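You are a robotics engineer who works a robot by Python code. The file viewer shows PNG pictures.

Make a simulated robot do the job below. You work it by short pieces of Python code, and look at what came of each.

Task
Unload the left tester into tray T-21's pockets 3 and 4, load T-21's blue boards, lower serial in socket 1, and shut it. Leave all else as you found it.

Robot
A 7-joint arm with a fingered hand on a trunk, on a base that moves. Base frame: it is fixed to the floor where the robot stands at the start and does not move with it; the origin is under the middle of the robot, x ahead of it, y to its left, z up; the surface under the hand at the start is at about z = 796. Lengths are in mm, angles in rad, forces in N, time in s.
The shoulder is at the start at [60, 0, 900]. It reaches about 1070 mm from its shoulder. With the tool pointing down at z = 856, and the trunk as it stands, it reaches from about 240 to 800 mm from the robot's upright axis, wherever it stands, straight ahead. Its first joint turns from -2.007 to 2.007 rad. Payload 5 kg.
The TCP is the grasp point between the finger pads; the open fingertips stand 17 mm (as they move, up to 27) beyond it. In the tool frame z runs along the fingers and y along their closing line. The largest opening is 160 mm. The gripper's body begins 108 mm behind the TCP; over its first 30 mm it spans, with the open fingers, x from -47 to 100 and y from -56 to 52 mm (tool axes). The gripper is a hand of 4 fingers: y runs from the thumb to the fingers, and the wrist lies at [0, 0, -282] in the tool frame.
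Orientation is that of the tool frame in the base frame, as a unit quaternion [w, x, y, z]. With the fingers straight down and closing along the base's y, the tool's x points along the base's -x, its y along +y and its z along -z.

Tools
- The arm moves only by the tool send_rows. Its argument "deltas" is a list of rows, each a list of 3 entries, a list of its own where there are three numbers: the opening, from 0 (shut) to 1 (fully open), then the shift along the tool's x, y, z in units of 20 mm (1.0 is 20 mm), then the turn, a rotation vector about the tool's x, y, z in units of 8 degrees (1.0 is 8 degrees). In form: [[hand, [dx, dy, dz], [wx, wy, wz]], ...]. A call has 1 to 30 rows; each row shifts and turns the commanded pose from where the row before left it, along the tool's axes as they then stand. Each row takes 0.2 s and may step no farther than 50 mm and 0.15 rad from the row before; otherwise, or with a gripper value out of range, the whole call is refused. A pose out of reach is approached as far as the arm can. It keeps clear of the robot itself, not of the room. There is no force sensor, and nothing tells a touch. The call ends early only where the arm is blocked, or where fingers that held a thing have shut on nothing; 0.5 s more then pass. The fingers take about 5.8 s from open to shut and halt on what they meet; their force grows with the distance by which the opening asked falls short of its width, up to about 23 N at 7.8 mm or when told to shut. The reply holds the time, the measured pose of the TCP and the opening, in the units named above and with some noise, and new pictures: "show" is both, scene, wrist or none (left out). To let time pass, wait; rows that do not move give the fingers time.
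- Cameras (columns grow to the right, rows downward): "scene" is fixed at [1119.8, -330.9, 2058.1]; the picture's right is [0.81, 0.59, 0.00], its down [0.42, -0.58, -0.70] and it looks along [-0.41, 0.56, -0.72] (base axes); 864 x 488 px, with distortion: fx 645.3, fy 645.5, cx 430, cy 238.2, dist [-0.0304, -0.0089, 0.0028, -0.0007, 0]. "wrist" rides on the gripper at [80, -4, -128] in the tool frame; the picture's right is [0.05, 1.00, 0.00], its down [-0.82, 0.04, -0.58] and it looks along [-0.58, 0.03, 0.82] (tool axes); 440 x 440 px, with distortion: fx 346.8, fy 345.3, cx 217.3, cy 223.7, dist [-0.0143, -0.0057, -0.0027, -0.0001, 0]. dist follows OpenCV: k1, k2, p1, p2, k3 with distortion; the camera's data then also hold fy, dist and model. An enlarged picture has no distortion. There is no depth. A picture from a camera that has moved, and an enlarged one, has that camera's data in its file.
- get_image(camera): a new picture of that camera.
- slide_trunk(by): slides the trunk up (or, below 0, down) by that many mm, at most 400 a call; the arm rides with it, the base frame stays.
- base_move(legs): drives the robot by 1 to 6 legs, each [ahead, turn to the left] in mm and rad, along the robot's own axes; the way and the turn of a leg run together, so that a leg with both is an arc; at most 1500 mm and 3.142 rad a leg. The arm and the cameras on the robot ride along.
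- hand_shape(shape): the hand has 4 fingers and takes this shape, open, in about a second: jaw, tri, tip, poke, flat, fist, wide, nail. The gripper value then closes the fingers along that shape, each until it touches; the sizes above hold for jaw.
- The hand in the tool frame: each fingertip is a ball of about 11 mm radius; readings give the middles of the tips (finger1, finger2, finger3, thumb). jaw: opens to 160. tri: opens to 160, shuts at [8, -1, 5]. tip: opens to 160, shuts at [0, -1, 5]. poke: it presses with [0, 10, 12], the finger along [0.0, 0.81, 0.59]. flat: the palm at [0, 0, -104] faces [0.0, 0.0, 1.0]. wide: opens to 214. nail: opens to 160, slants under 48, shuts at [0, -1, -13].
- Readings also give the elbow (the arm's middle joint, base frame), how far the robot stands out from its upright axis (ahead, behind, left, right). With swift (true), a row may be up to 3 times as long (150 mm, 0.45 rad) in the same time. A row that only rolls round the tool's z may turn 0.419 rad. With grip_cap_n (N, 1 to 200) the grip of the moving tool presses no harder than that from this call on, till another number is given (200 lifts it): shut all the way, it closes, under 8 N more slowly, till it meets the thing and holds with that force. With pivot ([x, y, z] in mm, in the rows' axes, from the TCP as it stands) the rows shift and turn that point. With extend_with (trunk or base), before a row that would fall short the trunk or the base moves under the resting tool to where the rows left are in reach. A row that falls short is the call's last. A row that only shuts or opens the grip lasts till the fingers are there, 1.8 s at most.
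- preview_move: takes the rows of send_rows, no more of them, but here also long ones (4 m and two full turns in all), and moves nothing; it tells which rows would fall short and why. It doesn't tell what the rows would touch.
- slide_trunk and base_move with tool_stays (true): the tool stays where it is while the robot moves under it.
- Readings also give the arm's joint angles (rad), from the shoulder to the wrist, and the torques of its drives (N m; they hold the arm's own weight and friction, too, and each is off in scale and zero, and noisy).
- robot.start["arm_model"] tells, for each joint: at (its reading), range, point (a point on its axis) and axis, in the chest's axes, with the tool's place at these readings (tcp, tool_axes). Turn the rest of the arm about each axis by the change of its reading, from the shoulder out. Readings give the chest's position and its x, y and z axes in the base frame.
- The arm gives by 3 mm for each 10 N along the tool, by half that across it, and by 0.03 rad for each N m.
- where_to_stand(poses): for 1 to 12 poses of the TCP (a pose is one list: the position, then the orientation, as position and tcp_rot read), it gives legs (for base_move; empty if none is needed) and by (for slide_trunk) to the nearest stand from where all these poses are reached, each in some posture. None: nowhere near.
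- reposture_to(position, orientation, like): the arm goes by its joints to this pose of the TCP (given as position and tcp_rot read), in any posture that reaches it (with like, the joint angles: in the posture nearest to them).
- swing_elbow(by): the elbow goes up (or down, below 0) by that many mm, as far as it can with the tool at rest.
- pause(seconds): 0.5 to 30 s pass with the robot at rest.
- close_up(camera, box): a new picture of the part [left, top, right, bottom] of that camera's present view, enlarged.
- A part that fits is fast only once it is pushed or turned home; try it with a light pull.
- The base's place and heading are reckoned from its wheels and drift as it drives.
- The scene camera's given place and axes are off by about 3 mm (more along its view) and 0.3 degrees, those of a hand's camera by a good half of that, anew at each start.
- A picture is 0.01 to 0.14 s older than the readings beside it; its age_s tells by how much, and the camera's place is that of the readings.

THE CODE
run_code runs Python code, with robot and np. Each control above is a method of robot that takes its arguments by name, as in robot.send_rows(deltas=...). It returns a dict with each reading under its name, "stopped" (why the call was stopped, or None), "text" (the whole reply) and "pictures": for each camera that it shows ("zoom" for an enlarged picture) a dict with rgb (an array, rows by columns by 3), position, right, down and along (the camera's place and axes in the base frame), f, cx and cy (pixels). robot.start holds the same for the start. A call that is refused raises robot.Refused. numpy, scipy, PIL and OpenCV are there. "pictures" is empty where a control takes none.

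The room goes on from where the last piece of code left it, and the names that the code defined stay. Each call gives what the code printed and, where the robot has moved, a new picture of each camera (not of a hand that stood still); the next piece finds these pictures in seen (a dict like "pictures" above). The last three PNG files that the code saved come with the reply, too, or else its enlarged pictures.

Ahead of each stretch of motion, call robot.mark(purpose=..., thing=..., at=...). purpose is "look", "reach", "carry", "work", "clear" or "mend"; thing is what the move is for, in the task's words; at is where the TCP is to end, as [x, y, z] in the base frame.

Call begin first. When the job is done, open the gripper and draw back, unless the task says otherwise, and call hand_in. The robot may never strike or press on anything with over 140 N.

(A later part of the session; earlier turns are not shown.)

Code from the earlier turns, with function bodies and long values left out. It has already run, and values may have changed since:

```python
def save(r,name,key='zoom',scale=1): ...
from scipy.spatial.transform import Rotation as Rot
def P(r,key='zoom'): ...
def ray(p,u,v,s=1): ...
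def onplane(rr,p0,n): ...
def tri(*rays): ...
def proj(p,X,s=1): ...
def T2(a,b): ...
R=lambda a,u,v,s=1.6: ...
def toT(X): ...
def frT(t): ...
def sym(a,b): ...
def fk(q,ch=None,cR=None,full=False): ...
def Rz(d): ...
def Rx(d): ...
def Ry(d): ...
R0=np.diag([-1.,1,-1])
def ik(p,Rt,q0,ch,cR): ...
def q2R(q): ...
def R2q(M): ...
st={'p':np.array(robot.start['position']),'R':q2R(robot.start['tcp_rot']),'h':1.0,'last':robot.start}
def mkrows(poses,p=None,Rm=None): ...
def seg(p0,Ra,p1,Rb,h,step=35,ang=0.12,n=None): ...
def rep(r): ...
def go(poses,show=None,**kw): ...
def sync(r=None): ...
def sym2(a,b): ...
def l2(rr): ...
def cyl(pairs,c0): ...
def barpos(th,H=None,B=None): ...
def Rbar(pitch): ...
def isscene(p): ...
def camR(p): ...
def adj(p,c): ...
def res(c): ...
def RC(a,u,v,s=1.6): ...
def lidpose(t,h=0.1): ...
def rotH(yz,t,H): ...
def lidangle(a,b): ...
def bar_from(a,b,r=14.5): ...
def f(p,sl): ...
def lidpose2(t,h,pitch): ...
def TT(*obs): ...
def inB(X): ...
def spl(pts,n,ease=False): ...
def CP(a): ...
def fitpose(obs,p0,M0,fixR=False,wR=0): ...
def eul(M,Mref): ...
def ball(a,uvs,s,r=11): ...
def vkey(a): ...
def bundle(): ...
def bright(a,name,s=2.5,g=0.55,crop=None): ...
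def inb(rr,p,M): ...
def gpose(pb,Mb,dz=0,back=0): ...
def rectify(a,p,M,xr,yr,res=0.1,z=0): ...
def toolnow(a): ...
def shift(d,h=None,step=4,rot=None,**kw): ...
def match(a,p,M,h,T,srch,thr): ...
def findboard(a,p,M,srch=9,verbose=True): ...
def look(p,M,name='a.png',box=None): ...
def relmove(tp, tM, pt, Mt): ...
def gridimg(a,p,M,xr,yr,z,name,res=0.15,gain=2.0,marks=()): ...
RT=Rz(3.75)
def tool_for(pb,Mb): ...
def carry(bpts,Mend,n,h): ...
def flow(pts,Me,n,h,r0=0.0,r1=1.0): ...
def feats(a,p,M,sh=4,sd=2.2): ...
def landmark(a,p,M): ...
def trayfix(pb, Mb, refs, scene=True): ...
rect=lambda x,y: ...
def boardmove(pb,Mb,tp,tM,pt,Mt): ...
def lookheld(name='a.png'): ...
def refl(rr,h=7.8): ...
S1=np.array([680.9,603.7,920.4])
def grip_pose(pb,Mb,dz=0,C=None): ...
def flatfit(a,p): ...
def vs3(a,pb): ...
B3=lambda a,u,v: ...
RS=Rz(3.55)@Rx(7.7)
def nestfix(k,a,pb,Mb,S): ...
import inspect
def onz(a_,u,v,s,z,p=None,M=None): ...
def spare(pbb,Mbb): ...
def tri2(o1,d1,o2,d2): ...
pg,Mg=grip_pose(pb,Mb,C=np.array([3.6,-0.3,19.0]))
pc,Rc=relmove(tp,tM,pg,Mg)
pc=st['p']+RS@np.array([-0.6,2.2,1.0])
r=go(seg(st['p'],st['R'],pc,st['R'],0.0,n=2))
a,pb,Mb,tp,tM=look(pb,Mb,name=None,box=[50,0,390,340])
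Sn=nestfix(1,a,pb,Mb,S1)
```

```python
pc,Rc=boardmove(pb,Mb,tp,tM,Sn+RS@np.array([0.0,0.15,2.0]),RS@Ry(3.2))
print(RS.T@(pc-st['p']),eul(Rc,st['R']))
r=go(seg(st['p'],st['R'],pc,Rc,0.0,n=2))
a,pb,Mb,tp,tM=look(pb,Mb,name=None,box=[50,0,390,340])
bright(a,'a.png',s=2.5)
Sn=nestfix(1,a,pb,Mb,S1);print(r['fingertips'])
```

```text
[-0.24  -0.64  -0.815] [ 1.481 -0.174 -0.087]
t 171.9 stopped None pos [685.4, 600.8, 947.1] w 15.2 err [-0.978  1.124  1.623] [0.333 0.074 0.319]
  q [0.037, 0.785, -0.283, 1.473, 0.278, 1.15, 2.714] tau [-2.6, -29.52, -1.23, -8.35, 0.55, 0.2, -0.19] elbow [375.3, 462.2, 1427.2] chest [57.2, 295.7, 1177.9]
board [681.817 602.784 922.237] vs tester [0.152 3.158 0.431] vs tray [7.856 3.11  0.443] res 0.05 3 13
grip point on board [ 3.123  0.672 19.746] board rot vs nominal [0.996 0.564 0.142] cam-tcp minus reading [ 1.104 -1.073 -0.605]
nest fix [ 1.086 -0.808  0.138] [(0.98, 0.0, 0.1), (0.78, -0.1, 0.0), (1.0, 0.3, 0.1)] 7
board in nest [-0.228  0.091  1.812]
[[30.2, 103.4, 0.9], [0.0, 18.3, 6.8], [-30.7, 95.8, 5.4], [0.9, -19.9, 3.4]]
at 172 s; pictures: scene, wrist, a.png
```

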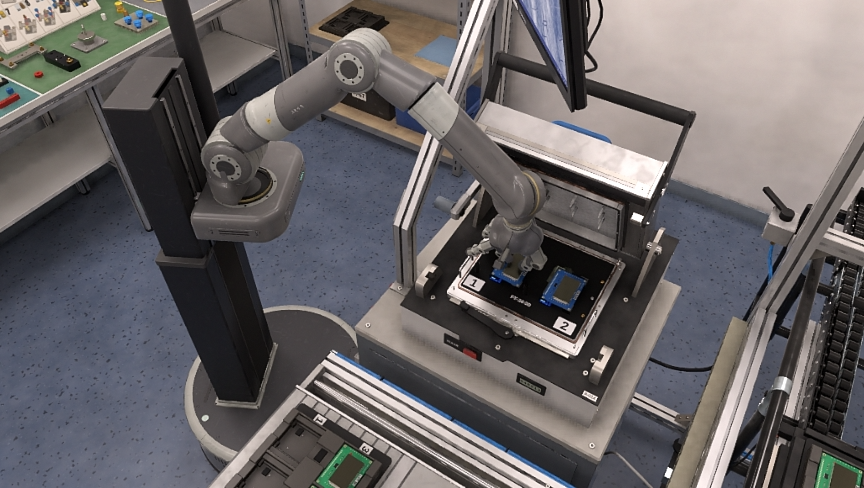

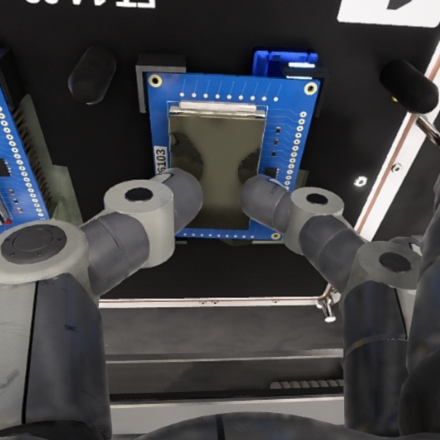

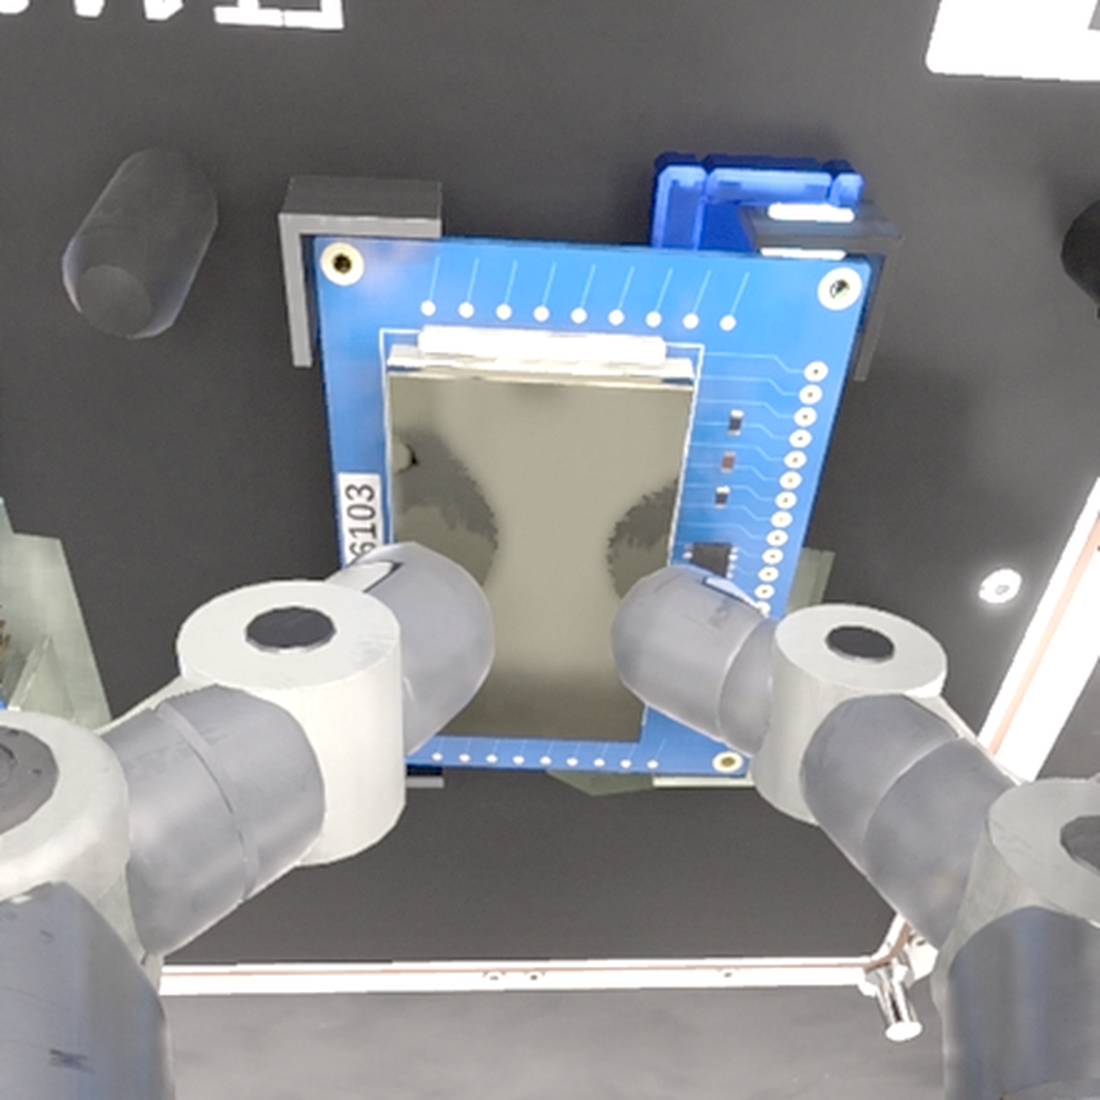

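```python
pc,Rc=boardmove(pb,Mb,tp,tM,Sn+RS@np.array([-0.1,0.1,1.25]),RS@Rz(0.3)@Ry(2.1))
r=go(seg(st['p'],st['R'],pc,Rc,0.0,n=1)+[(pc,Rc,0.0),(pc,Rc,0.23)])
a,pb,Mb,tp,tM=look(pb,Mb,name=None,box=[50,0,390,340])
bright(a,'a.png',s=2.5)
Sn=nestfix(1,a,pb,Mb,S1);print(r['fingertips'])
b=robot.close_up(camera='scene',box=[485,250,595,320]);bright(b,'b.png',s=1.6)
```

```text
t 173.4 stopped None pos [687.6, 600.4, 946.5] w 36.5 err [1.554 0.614 1.494] [0.121 0.01  0.203]
  q [0.028, 0.775, -0.288, 1.492, 0.291, 1.115, 2.723] tau [-2.36, -28.72, -1.45, -7.66, 0.42, 0.26, -0.19] elbow [374.3, 465.5, 1427.5] chest [57.6, 295.7, 1177.9]
board [683.864 604.286 919.28 ] vs tester [ 0.019  0.018 -0.045] vs tray [ 7.719  0.008 -0.244] res 0.04 4 14
grip point on board [ 3.64   0.61  20.921] board rot vs nominal [ 1.076 -1.47  -0.121] cam-tcp minus reading [ 0.314  0.575 -1.598]
nest fix [ 1.47   0.196 -0.966] [(0.98, -0.1, 0.1), (0.78, -0.1, 0.0), (1.0, 0.3, 0.2)] 7
board in nest [ 1.524  0.052 -0.198]
[[29.6, 123.1, -13.4], [-0.6, 28.6, 6.5], [-29.5, 125.0, -15.0], [-0.4, -31.0, 3.9]]
at 173 s; pictures: scene, wrist, a.png, b.png
```

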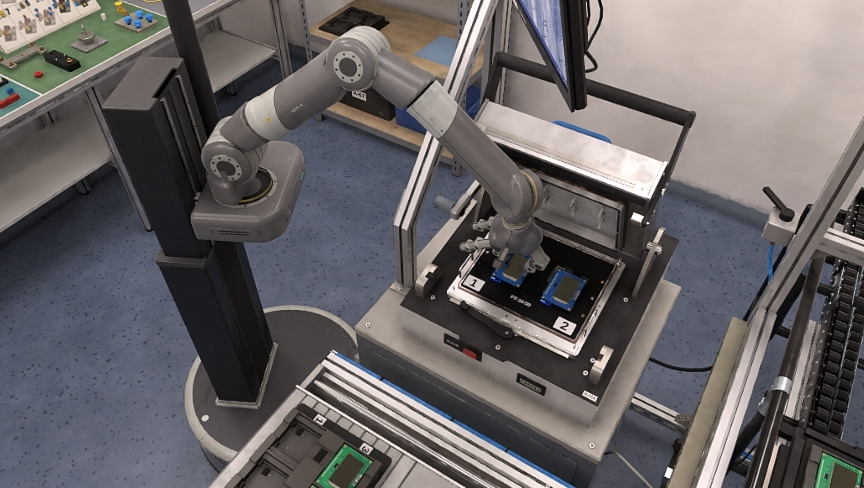

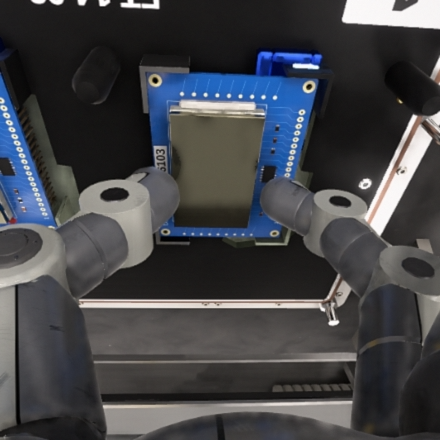

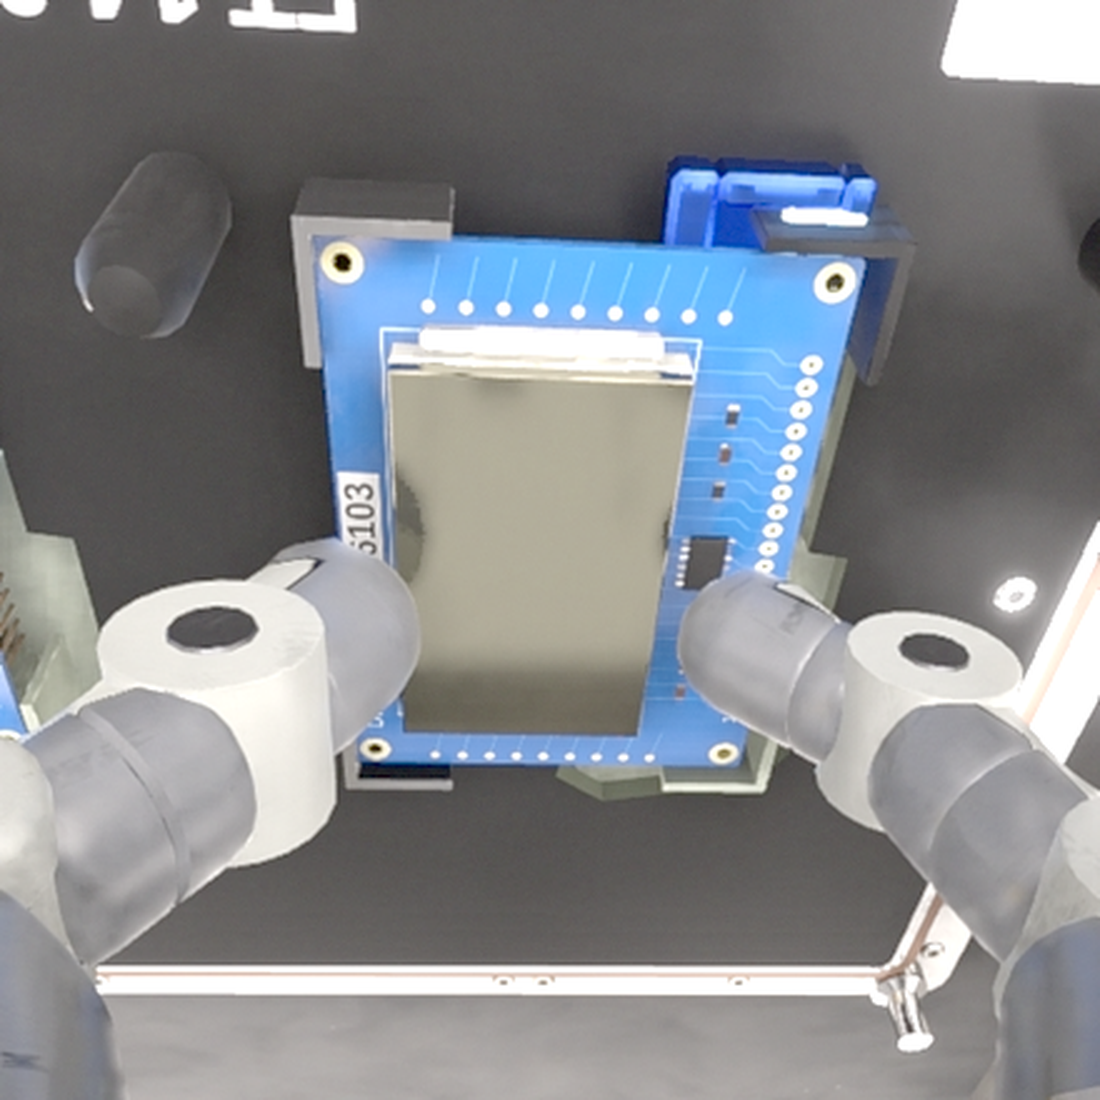

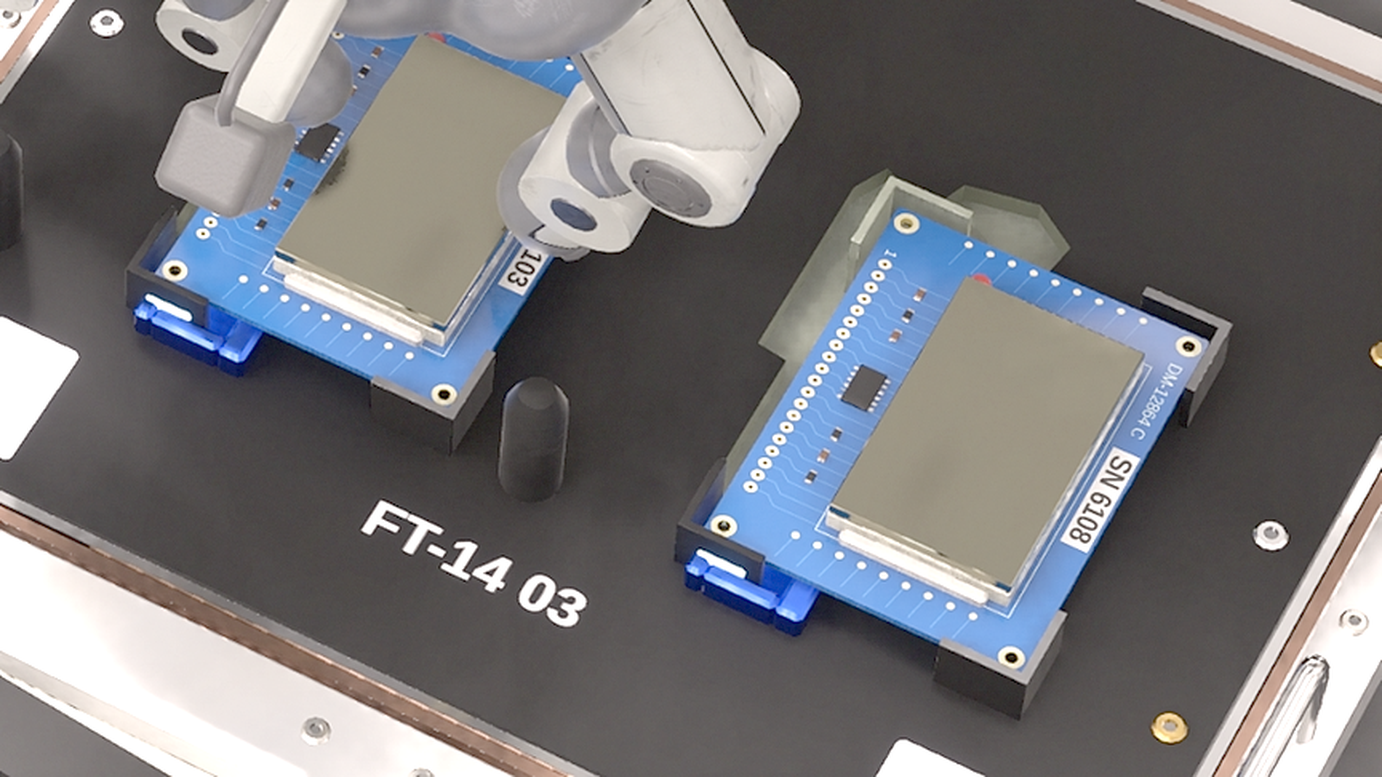

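```python
b=robot.close_up(camera='scene',box=[430,90,710,270]);save(b,'a.png',scale=1.6)
print(toT(st['p']),eul(st['R']@(R0@Rz(270)).T,RT))
```

```text
[-48.393 193.078 945.006] [15.489  2.143 -0.19 ]
at 173 s; pictures: a.png
```

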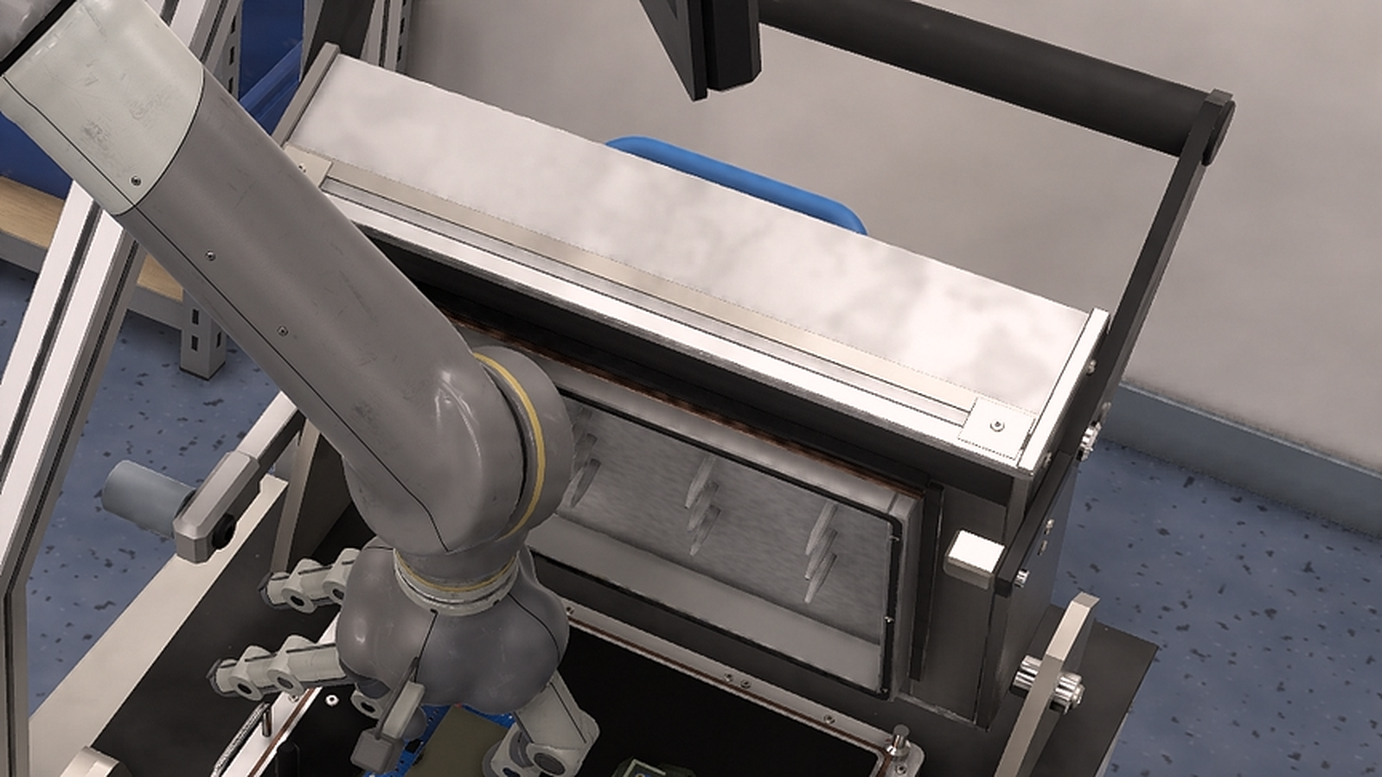

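```python
th,e=lidangle(RC(b,303,168),RC(b,997,426));print(th,e, lidangle(RC(b,303,160),RC(b,1002,414)))
print(lidangle(ray(P(b),303,168,1.6),ray(P(b),997,426,1.6)),lidangle(ray(P(b),303,160,1.6),ray(P(b),1002,414,1.6)))
print(toT(barpos(th)),barpos(th))
def Rb180(pitch): return Rbar(pitch)@Rz(180)
p0=st['p'].copy()
pts=[p0,p0+RS@[0,-1,14],frT([-54,150,1010]),frT([-66,85,1085]),frT([-90,46,1190])]
n=14
P1=spl(pts,n,True)
path1=[]
for i,pp in enumerate(P1):
    zt=toT(pp)[2]
    rx=np.interp(zt,[960,1045,1190],[15.5,19,40]);rz=np.interp(zt,[985,1190],[270,185]);ry=np.interp(zt,[960,1045],[2.1,0])
    path1.append((pp,RT@Rx(rx)@Ry(ry)@R0@Rz(rz),0.23 if zt<965 else 0.4))
pts2=[frT([-90,46,1190]),frT([-104,62,1275]),frT([-115,140,1352]),barpos(th)-Rbar(20)[:,2]*60]
P2=spl(pts2,18,True);path2=[]
for i,pp in enumerate(P2):
    s=np.linalg.norm(np.diff(np.vstack([pts2[0],P2[:i+1]]),axis=0),axis=1).sum()/np.linalg.norm(np.diff(np.vstack([pts2[0],P2]),axis=0),axis=1).sum()
    path2.append((pp,RT@Rx(np.interp(s,[0,0.7],[40,70]))@R0@Rz(np.interp(s,[0,.2],[185,180])),0.4))
q=np.array(st['last']['joint angles']);CHn=np.array(st['last']['chest position']);CRn=np.array(st['last']['chest axes']).T
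pr,Rr=st['p'],st['R']
for pp,RR,h in path1+path2+[(barpos(t),Rb180(20),0) for t in np.linspace(th,0,9)]:
    q,e=ik(pp,RR,q,CHn,CRn);_,_,pt=fk(q,CHn,CRn,True)
    print(np.round(toT(pp)),'step',round(np.linalg.norm(pp-pr)),round(np.linalg.norm(Rot.from_matrix(Rr.T@RR).as_rotvec()),3),'wrist',np.round(toT(pp-282*RR[:,2])),'thumb',np.round(toT(pp+RR@[0,-100,10])),'fing',np.round(toT(pp+RR@[0,100,10])),'q',np.round(q,2),round(e,1))
    pr,Rr=pp,RR
```

```text
70.68105064160018 2.0255327662866875 (np.float64(71.52310339688536), np.float64(1.7957485462750356))
(np.float64(70.56313433463647), np.float64(3.2742134730784187)) (np.float64(71.40390226635674), np.float64(4.381155064835525))
[-120.     317.844 1364.711] [ 606.014  719.323 1364.711]
[-48. 192. 954.] step 9 0.008 wrist [ -38.  116. 1225.] thumb [ 51. 195. 940.] fing [-149.  194.  947.] q [ 0.15  0.75 -0.11  1.49  0.15  1.08  2.83] 0.0
[-49. 187. 966.] step 14 0.005 wrist [ -39.  111. 1238.] thumb [ 51. 190. 953.] fing [-149.  189.  960.] q [ 0.2   0.72 -0.04  1.5   0.09  1.08  2.86] 0.0
[-50. 176. 982.] step 19 0.013 wrist [ -43.   97. 1252.] thumb [ 50. 180. 969.] fing [-150.  179.  975.] q [ 0.24  0.69 -0.01  1.52  0.07  1.09  2.85] 0.0
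[-52. 160. 999.] step 24 0.102 wrist [ -47.   77. 1268.] thumb [ 47. 173. 990.] fing [-152.  153.  988.] q [0.28 0.64 0.   1.54 0.07 1.11 2.72] 0.0
[ -55.  143. 1018.] step 26 0.142 wrist [ -52.   56. 1287.] thumb [  42.  169. 1015.] fing [-152.  123. 1003.] q [0.32 0.6  0.01 1.57 0.06 1.13 2.54] 0.0
[ -58.  123. 1039.] step 28 0.148 wrist [ -58.   33. 1306.] thumb [  34.  162. 1041.] fing [-151.   91. 1017.] q [0.36 0.56 0.02 1.59 0.06 1.16 2.35] 0.0
[ -62.  103. 1060.] step 29 0.158 wrist [ -62.    2. 1323.] thumb [  24.  155. 1069.] fing [-148.   59. 1032.] q [0.42 0.52 0.02 1.6  0.09 1.21 2.12] 0.0
[ -65.   87. 1082.] step 28 0.17 wrist [ -66.  -30. 1339.] thumb [  11.  149. 1099.] fing [-142.   32. 1046.] q [0.47 0.49 0.02 1.6  0.12 1.28 1.88] 0.0
[ -70.   74. 1105.] step 27 0.179 wrist [ -70.  -57. 1355.] thumb [  -5.  147. 1132.] fing [-134.   12. 1061.] q [0.52 0.46 0.02 1.6  0.14 1.35 1.63] 0.0
[ -75.   64. 1128.] step 26 0.175 wrist [ -75.  -81. 1370.] thumb [ -23.  143. 1164.] fing [-126.   -4. 1075.] q [0.56 0.44 0.02 1.6  0.17 1.43 1.39] 0.0
[ -80.   56. 1149.] step 23 0.162 wrist [ -80. -102. 1383.] thumb [ -42.  139. 1193.] fing [-117.  -15. 1089.] q [0.6  0.42 0.02 1.59 0.18 1.5  1.18] 0.0
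[ -84.   51. 1168.] step 20 0.14 wrist [ -85. -118. 1394.] thumb [ -59.  134. 1218.] fing [-109.  -21. 1102.] q [0.63 0.4  0.02 1.59 0.19 1.56 1.  ] 0.0
[ -88.   48. 1182.] step 15 0.107 wrist [ -88. -129. 1401.] thumb [ -73.  131. 1236.] fing [-103.  -23. 1112.] q [0.64 0.39 0.01 1.58 0.2  1.61 0.87] 0.0
[ -90.   46. 1190.] step 9 0.065 wrist [ -91. -135. 1406.] thumb [ -81.  129. 1246.] fing [ -99.  -24. 1118.] q [0.65 0.39 0.01 1.58 0.21 1.64 0.79] 0.0
[ -91.   46. 1197.] step 7 0.019 wrist [ -92. -139. 1410.] thumb [ -83.  128. 1255.] fing [ -99.  -23. 1124.] q [0.66 0.38 0.   1.58 0.21 1.66 0.76] 0.0
[ -93.   47. 1209.] step 12 0.03 wrist [ -94. -143. 1417.] thumb [ -87.  127. 1269.] fing [-100.  -20. 1134.] q [0.66 0.38 0.   1.57 0.22 1.7  0.73] 0.0
[ -95.   49. 1223.] step 15 0.04 wrist [ -96. -149. 1425.] thumb [ -91.  127. 1286.] fing [-100.  -15. 1146.] q [0.67 0.37 0.   1.56 0.23 1.74 0.69] 0.0
[ -98.   52. 1240.] step 17 0.046 wrist [ -99. -153. 1434.] thumb [ -96.  128. 1306.] fing [-100.   -9. 1161.] q [0.68 0.36 0.   1.55 0.24 1.78 0.65] 0.0
[-101.   57. 1258.] step 19 0.048 wrist [-102. -157. 1443.] thumb [-101.  130. 1328.] fing [-101.   -1. 1176.] q [0.69 0.34 0.   1.55 0.26 1.83 0.62] 0.0
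[-104.   63. 1277.] step 20 0.045 wrist [-105. -159. 1451.] thumb [-104.  132. 1349.] fing [-105.    9. 1192.] q [0.7  0.33 0.   1.54 0.28 1.88 0.61] 0.0
[-107.   73. 1296.] step 22 0.05 wrist [-108. -157. 1459.] thumb [-107.  139. 1372.] fing [-107.   23. 1209.] q [0.69 0.32 0.   1.54 0.31 1.91 0.6 ] 0.0
[-110.   89. 1315.] step 25 0.058 wrist [-111. -150. 1465.] thumb [-110.  151. 1395.] fing [-110.   45. 1225.] q [0.68 0.31 0.   1.54 0.35 1.93 0.6 ] 0.0
[-112.  110. 1333.] step 27 0.061 wrist [-113. -138. 1467.] thumb [-112.  166. 1416.] fing [-112.   71. 1240.] q [0.66 0.29 0.01 1.55 0.41 1.94 0.61] 0.0
[-114.  131. 1347.] step 26 0.058 wrist [-115. -125. 1467.] thumb [-114.  182. 1433.] fing [-114.   97. 1252.] q [0.64 0.28 0.01 1.57 0.48 1.93 0.62] 0.0
[-116.  151. 1357.] step 22 0.051 wrist [-117. -110. 1464.] thumb [-116.  198. 1446.] fing [-116.  122. 1261.] q [0.61 0.28 0.   1.59 0.54 1.92 0.63] 0.0
[-117.  171. 1365.] step 22 0.039 wrist [-118.  -94. 1462.] thumb [-117.  215. 1456.] fing [-117.  146. 1268.] q [0.58 0.27 0.   1.6  0.6  1.89 0.65] 0.0
[-118.  191. 1373.] step 21 0.0 wrist [-119.  -74. 1469.] thumb [-118.  235. 1463.] fing [-118.  166. 1275.] q [0.54 0.26 0.   1.6  0.63 1.85 0.69] 0.0
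[-119.  210. 1378.] step 20 0.0 wrist [-120.  -55. 1475.] thumb [-119.  254. 1469.] fing [-119.  186. 1281.] q [0.51 0.25 0.   1.6  0.66 1.81 0.74] 0.0
[-120.  228. 1382.] step 18 0.0 wrist [-121.  -37. 1478.] thumb [-119.  271. 1472.] fing [-120.  203. 1284.] q [0.47 0.25 0.   1.59 0.68 1.77 0.77] 0.0
[-120.  243. 1384.] step 15 0.0 wrist [-121.  -22. 1480.] thumb [-120.  286. 1474.] fing [-120.  218. 1287.] q [0.44 0.25 0.   1.59 0.7  1.74 0.8 ] 0.0
[-120.  254. 1385.] step 12 0.0 wrist [-121.  -11. 1481.] thumb [-120.  298. 1475.] fing [-120.  229. 1288.] q [0.42 0.25 0.   1.58 0.72 1.72 0.82] 0.0
[-120.  261. 1385.] step 7 0.0 wrist [-121.   -4. 1482.] thumb [-120.  305. 1476.] fing [-120.  237. 1288.] q [0.41 0.25 0.   1.58 0.73 1.7  0.83] 0.0
[-120.  318. 1365.] step 60 0.0 wrist [-121.   53. 1461.] thumb [-120.  361. 1455.] fing [-120.  293. 1267.] q [0.31 0.27 0.01 1.6  0.82 1.55 0.89] 0.0
[-120.  261. 1355.] step 57 0.0 wrist [-121.   -4. 1451.] thumb [-120.  305. 1445.] fing [-120.  237. 1257.] q [ 0.4   0.26 -0.    1.64  0.76  1.67  0.78] 0.0
[-120.  207. 1336.] step 57 0.0 wrist [-121.  -58. 1433.] thumb [-120.  251. 1427.] fing [-120.  182. 1239.] q [ 0.5   0.27 -0.01  1.67  0.68  1.78  0.65] 0.0
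[-120.  156. 1310.] step 57 0.0 wrist [-121. -109. 1406.] thumb [-120.  200. 1400.] fing [-120.  132. 1212.] q [ 0.6   0.3  -0.01  1.7   0.61  1.86  0.53] 0.0
[-120.  110. 1276.] step 57 0.0 wrist [-121. -155. 1372.] thumb [-120.  154. 1366.] fing [-120.   86. 1178.] q [ 0.69  0.35 -0.    1.72  0.54  1.93  0.4 ] 0.0
[-120.   70. 1235.] step 57 0.0 wrist [-121. -195. 1332.] thumb [-120.  114. 1326.] fing [-120.   45. 1138.] q [ 0.76  0.42 -0.    1.73  0.49  1.96  0.29] 0.0
[-120.   36. 1189.] step 57 0.0 wrist [-121. -229. 1285.] thumb [-120.   80. 1279.] fing [-120.   12. 1091.] q [ 0.82  0.51 -0.    1.73  0.45  1.96  0.19] 0.0
[-120.   10. 1138.] step 57 0.0 wrist [-121. -255. 1234.] thumb [-120.   54. 1228.] fing [-120.  -14. 1040.] q [ 0.86  0.6  -0.    1.73  0.42  1.95  0.11] 0.0
[-120.   -7. 1083.] step 57 0.0 wrist [-121. -272. 1180.] thumb [-120.   36. 1174.] fing [-120.  -32.  986.] q [ 0.89  0.7  -0.    1.71  0.42  1.91  0.04] 0.0
at 173 s; pictures: none, as the robot has not moved
```

```python
P1=spl(pts,16,True);path1=[]
for pp in P1:
    zt=toT(pp)[2]
    rx=np.interp(zt,[960,1045,1190],[15.5,19,40]);rz=np.interp(zt,[985,1190],[270,195]);ry=np.interp(zt,[960,1045],[2.1,0])
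    path1.append((pp,RT@Rx(rx)@Ry(ry)@R0@Rz(rz),0.23 if zt<965 else 0.6))
PITCH=23
pend=barpos(th)-Rbar(15)[:,2]*55
pts2=[frT([-90,46,1190]),frT([-104,62,1275]),frT([-115,140,1348]),pend]
P2=spl(pts2,19,True);path2=[];L=np.cumsum(np.linalg.norm(np.diff(np.vstack([pts2[0],P2]),axis=0),axis=1))
for pp,s in zip(P2,L/L[-1]):
    path2.append((pp,RT@Rx(np.interp(s,[0,0.6],[40,90-PITCH]))@R0@Rz(np.interp(s,[0,.35],[195,180])),0.35))
rows=mkrows(path1+path2);print(max(np.linalg.norm(x[2])*8*np.pi/180 for x in rows),max(toT(pp-282*RR[:,2])[2] for pp,RR,h in path2))
print(robot.preview_move(deltas=mkrows(path1[1::2]+path2[::2]))['text'])
robot.mark(purpose='clear',thing='blue board SN 6103 in socket 1',at=[float(x) for x in path1[-1][0]])
r=go(path1,grip_cap_n=200)
b=robot.close_up(camera='scene',box=[485,250,595,320]);bright(b,'b.png',s=1.6)
```

```text
0.13970386987705588 1489.132570667928
every row is in reach
fingertips at the last pose, as now bent (base frame): [[644.0, 608.0, 1273.0], [610.0, 660.0, 1352.0], [584.0, 601.0, 1272.0], [608.0, 681.0, 1408.0]]
t 177.1 stopped None pos [655.8, 451.4, 1192.0] w 95.2 err [1.131 1.208 2.   ] [ 0.314 -0.285  0.131]
  q [0.648, 0.386, -0.003, 1.583, 0.216, 1.644, 0.946] tau [-1.94, -22.65, 1.34, -9.44, 1.15, 0.68, -0.29] elbow [289.6, 307.0, 1523.9] chest [57.5, 295.6, 1177.9]
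at 177 s; pictures: scene, wrist, b.png
```

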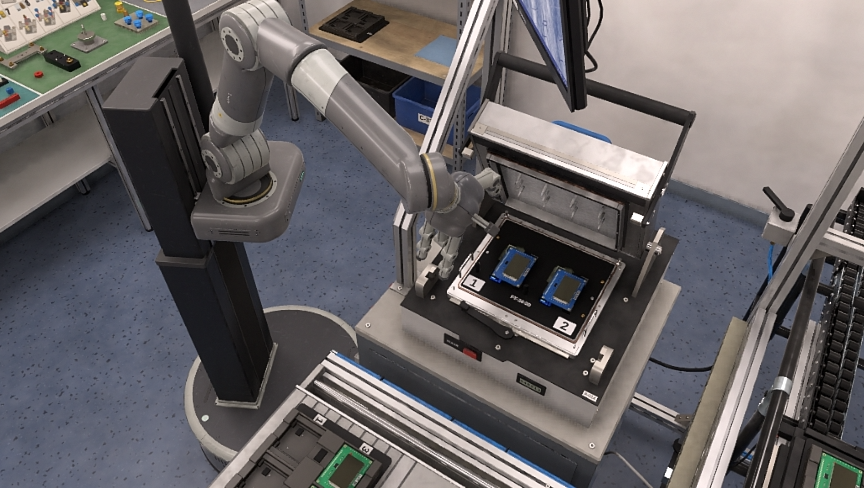

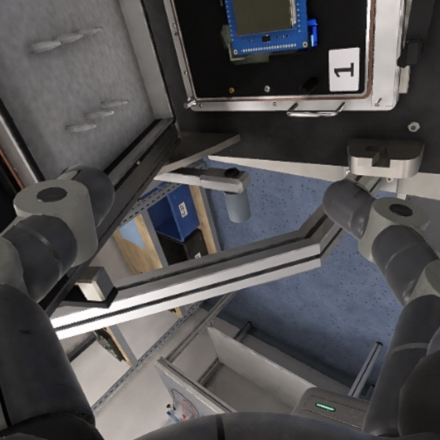

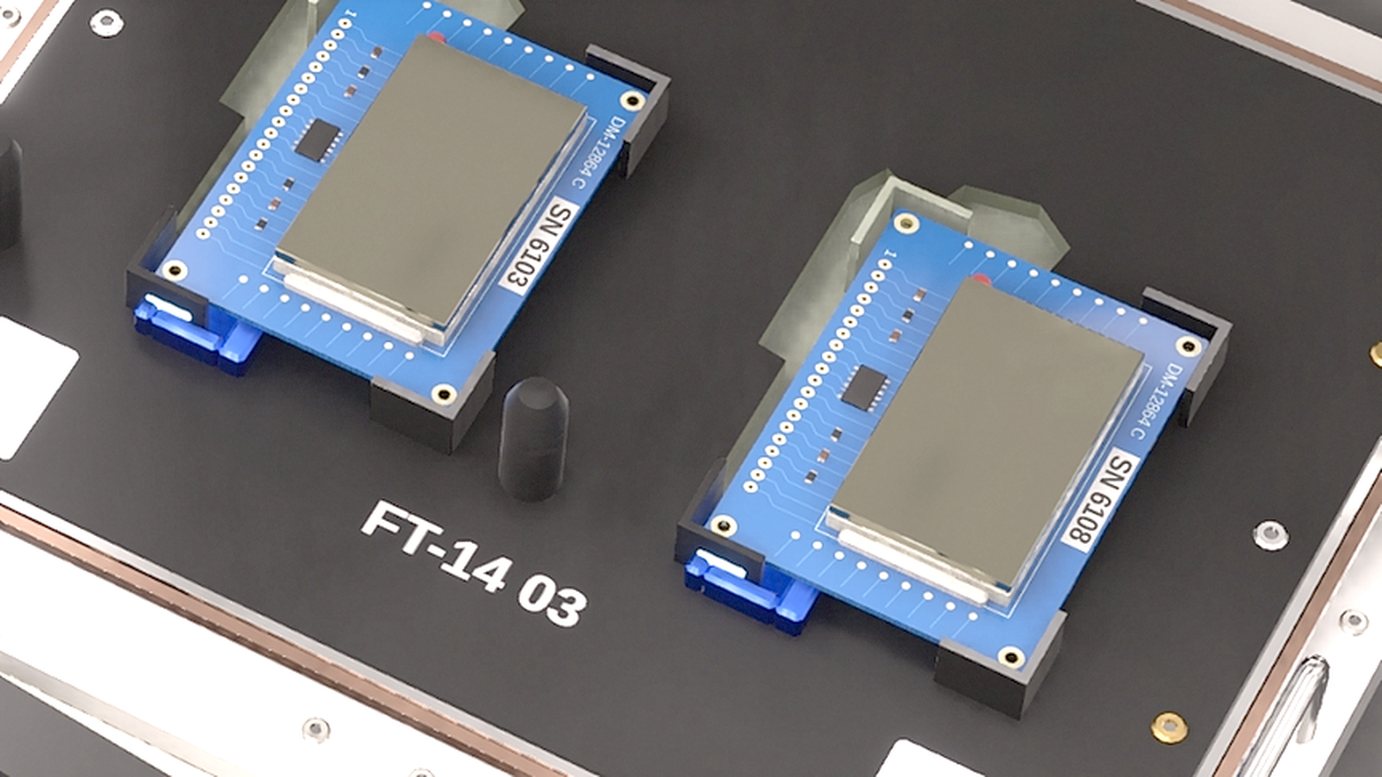

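```python
robot.mark(purpose='reach',thing="left tester's lid bar",at=[float(x) for x in barpos(th)])
r=robot.hand_shape(shape='jaw');rep(r)
r=go(path2)
print(r['fingertips'])
w=robot.close_up(camera='wrist',box=[110,60,330,280]);bright(w,'a.png',s=2.5)
b=robot.close_up(camera='scene',box=[430,20,710,200]);save(b,'b.png',scale=1.6)
```

```text
t 178.0 stopped None pos [656.0, 451.3, 1191.8] w 160.0 err [1.331 1.108 1.8  ] [ 0.314 -0.285  0.131]
  q [0.648, 0.386, -0.003, 1.583, 0.216, 1.644, 0.948] tau [-2.19, -23.02, 1.65, -9.33, 1.15, 0.76, -0.26] elbow [288.8, 308.9, 1523.4] chest [57.6, 295.6, 1177.9]
t 182.3 stopped None pos [607.9, 664.5, 1380.3] w 55.8 err [-1.588 -1.811  1.354] [ 0.321 -0.136  0.001]
  q [0.524, 0.243, 0.155, 1.569, 0.672, 1.648, 0.894] tau [-1.82, -20.31, 1.75, -9.87, 1.85, 0.88, -0.29] elbow [239.3, 335.0, 1545.1] chest [57.7, 295.6, 1177.9]
[[29.7, 37.2, 5.9], [-0.6, 37.5, 6.9], [-29.0, 37.8, 5.6], [0.1, -39.5, 4.3]]
at 182 s; pictures: scene, wrist, a.png, b.png
```

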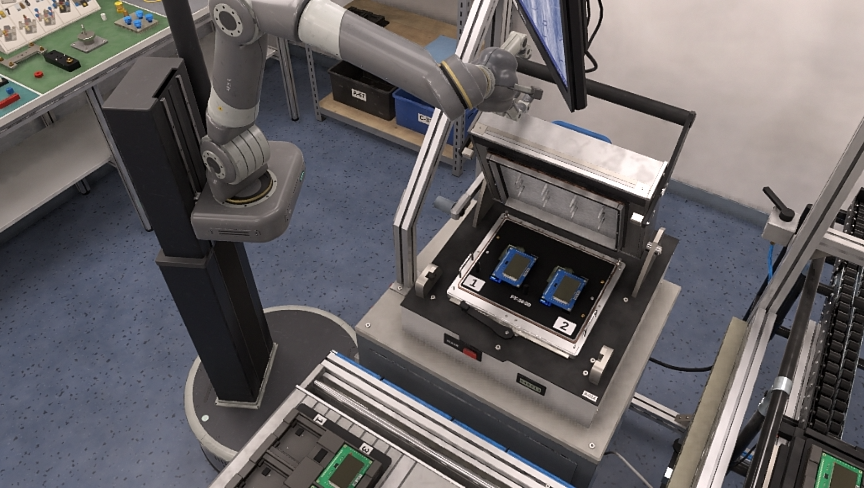

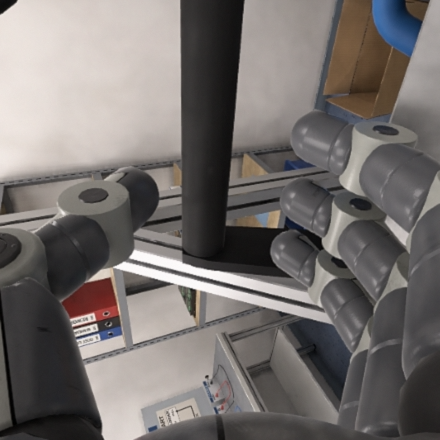

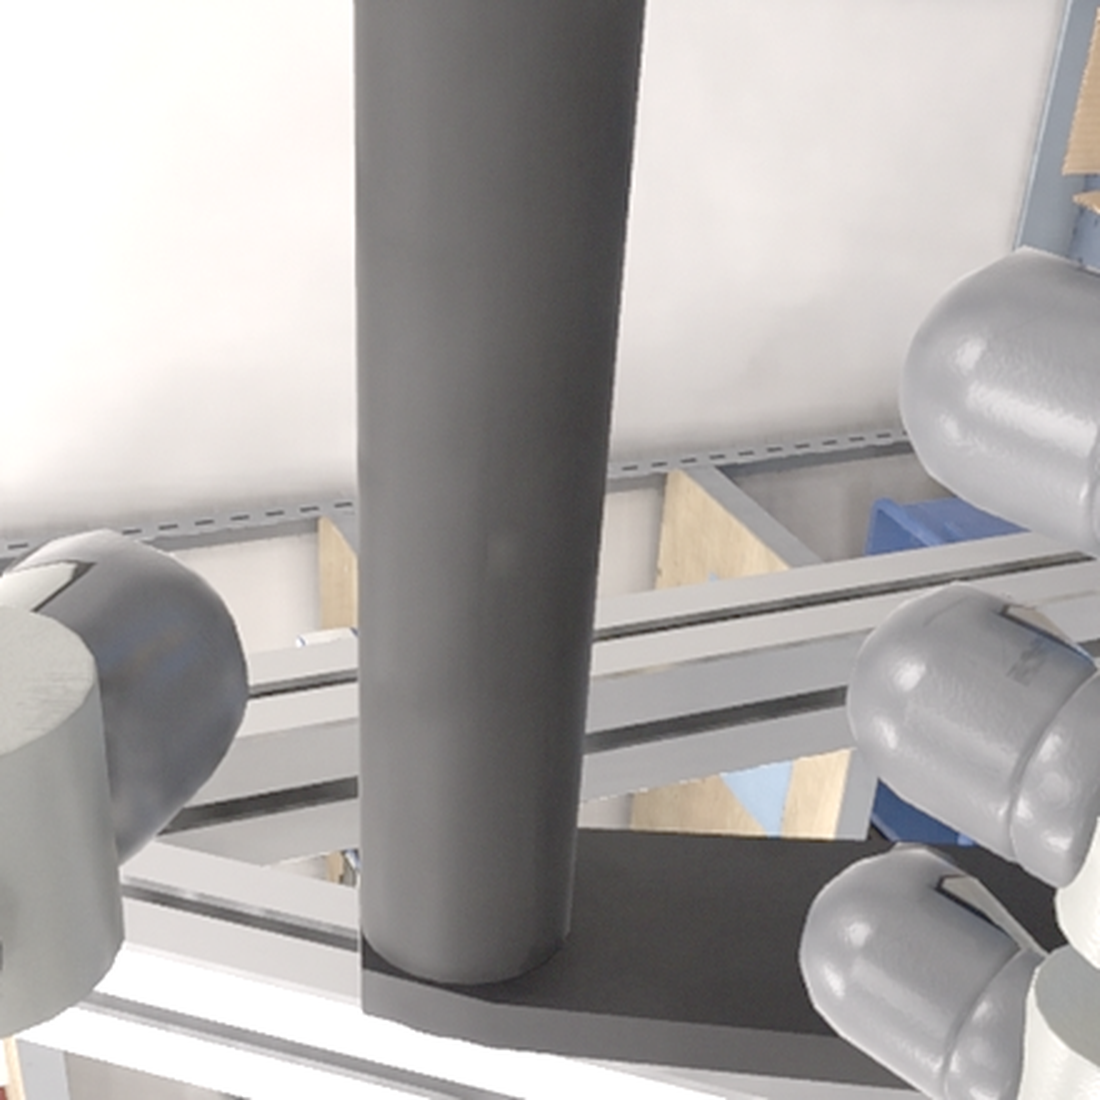

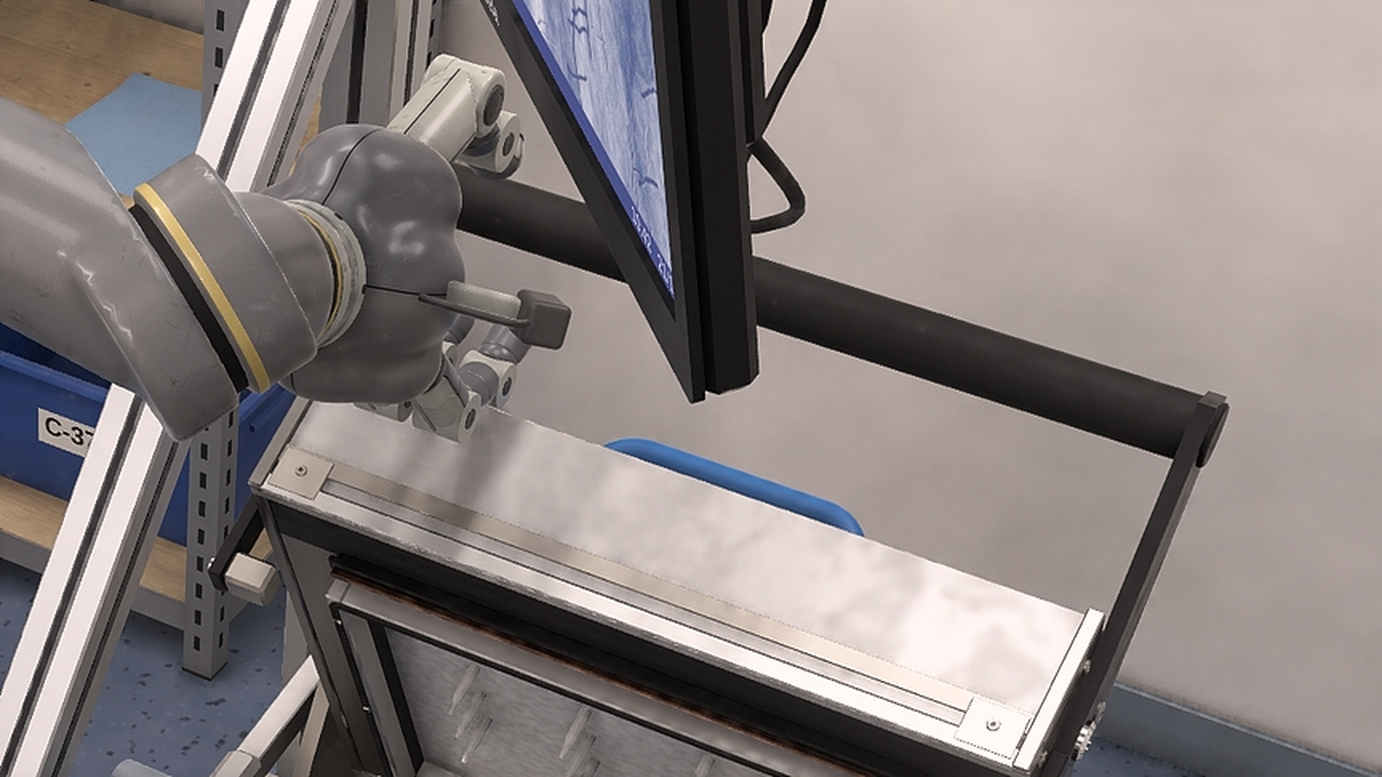

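```python
th2,e=lidangle(RC(b,301,470),RC(b,993,723));print(th2,e,toT(barpos(th2)))
for v,(l,rr) in {200:(356,626),400:(357,611),20:(355,643)}.items():
    print(bar_from(RC(w,l,v,2.5),RC(w,rr,v,2.5)),bar_from(ray(P(w),l,v,2.5),ray(P(w),rr,v,2.5)))
print(toT(r['position']))
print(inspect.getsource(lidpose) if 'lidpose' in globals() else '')
```

```text
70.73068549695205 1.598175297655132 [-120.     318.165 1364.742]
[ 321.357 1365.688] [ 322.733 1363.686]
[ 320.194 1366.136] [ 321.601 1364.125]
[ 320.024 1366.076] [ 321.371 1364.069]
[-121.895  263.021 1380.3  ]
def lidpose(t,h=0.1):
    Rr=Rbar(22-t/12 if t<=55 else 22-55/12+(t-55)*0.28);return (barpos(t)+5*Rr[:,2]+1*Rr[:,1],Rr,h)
at 182 s; pictures: none, as the robot has not moved
```

```python
TH=71.1
def lidpose3(t,h,d=3):
    Rr=Rb180(np.interp(t,[0,TH],[26,PITCH]));return (barpos(t)+d*Rr[:,2]+1*Rr[:,1],Rr,h)
pg,Rg,_=lidpose3(TH,0.35,4)
r=go(seg(st['p'],st['R'],pg,Rg,0.3,n=4)+[(pg,Rg,0.1)])
print(r['fingertips'])
w=robot.get_image(camera='wrist');bright(w,'a.png',s=2) if False else None
```

```text
t 184.7 stopped None pos [605.5, 726.8, 1365.7] w 20.8 err [-0.112  1.492  3.221] [ 0.162 -0.141  0.   ]
  q [0.469, 0.279, 0.232, 1.567, 0.744, 1.471, 0.983] tau [-1.54, -22.01, 1.48, -10.82, 1.87, 1.13, -0.26] elbow [251.2, 347.2, 1541.4] chest [57.7, 296.0, 1178.1]
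[[29.5, 20.6, 5.5], [0.3, 20.9, 5.4], [-30.3, 20.8, 5.9], [-0.1, -19.8, 2.5]]
at 185 s; pictures: scene, wrist
```

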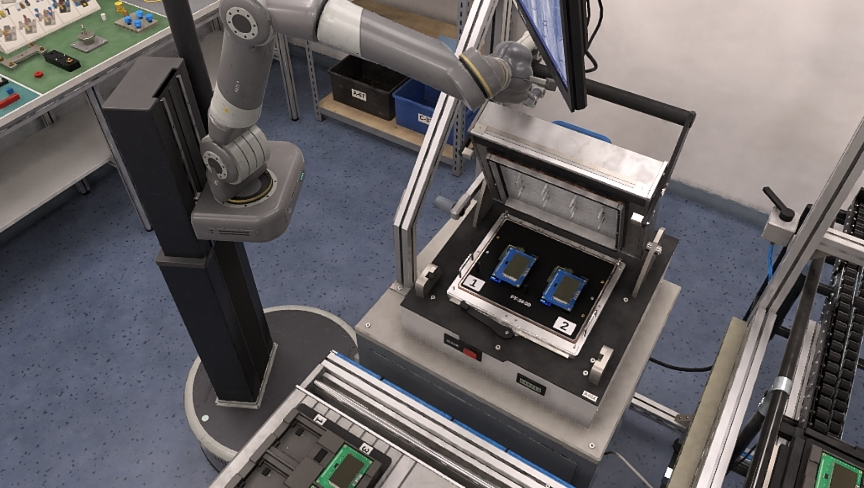

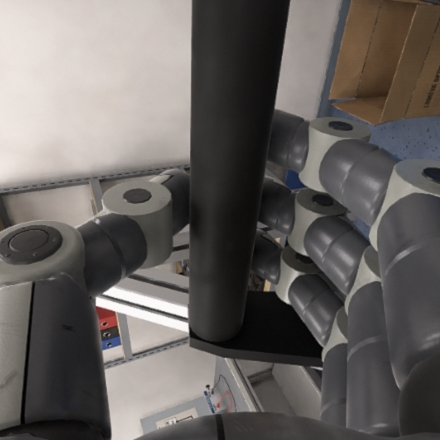

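```python
ts=[TH-0.8,TH-2.2]+list(np.linspace(TH-4.4,13,22))+[11.2,10]
arc=[lidpose3(t,0.09,np.interp(t,[50,TH],[1.5,4])) for t in ts]
print(robot.preview_move(deltas=mkrows(arc+[lidpose3(0,0.09,1.5)]))['text'])
robot.mark(purpose='work',thing="left tester's lid",at=[float(x) for x in barpos(0)])
r=go(arc)
print(r['fingertips'])
b=robot.close_up(camera='scene',box=[390,190,630,370]);save(b,'b.png',scale=1.6)
w=robot.close_up(camera='wrist',box=[110,60,330,280]);bright(w,'a.png',s=2.5)
```

```text
every row is in reach
fingertips at the last pose, as now bent (base frame): [[659.0, 394.0, 1062.0], [629.0, 392.0, 1061.0], [599.0, 390.0, 1062.0], [628.0, 407.0, 1099.0]]
t 190.4 stopped None pos [626.3, 426.5, 1144.1] w 17.0 err [-0.626  9.99   0.993] [0.728 0.095 0.224]
  q [0.922, 0.546, 0.113, 1.738, 0.41, 1.813, 0.244] tau [4.25, -25.91, -3.07, -10.63, 0.83, 0.57, -0.22] elbow [332.5, 242.9, 1488.3] chest [57.8, 296.8, 1178.1]
[[29.5, 20.6, 5.5], [0.3, 20.9, 5.4], [-29.8, 20.1, 6.8], [0.3, -17.5, 2.3]]
at 190 s; pictures: scene, wrist, b.png, a.png
```

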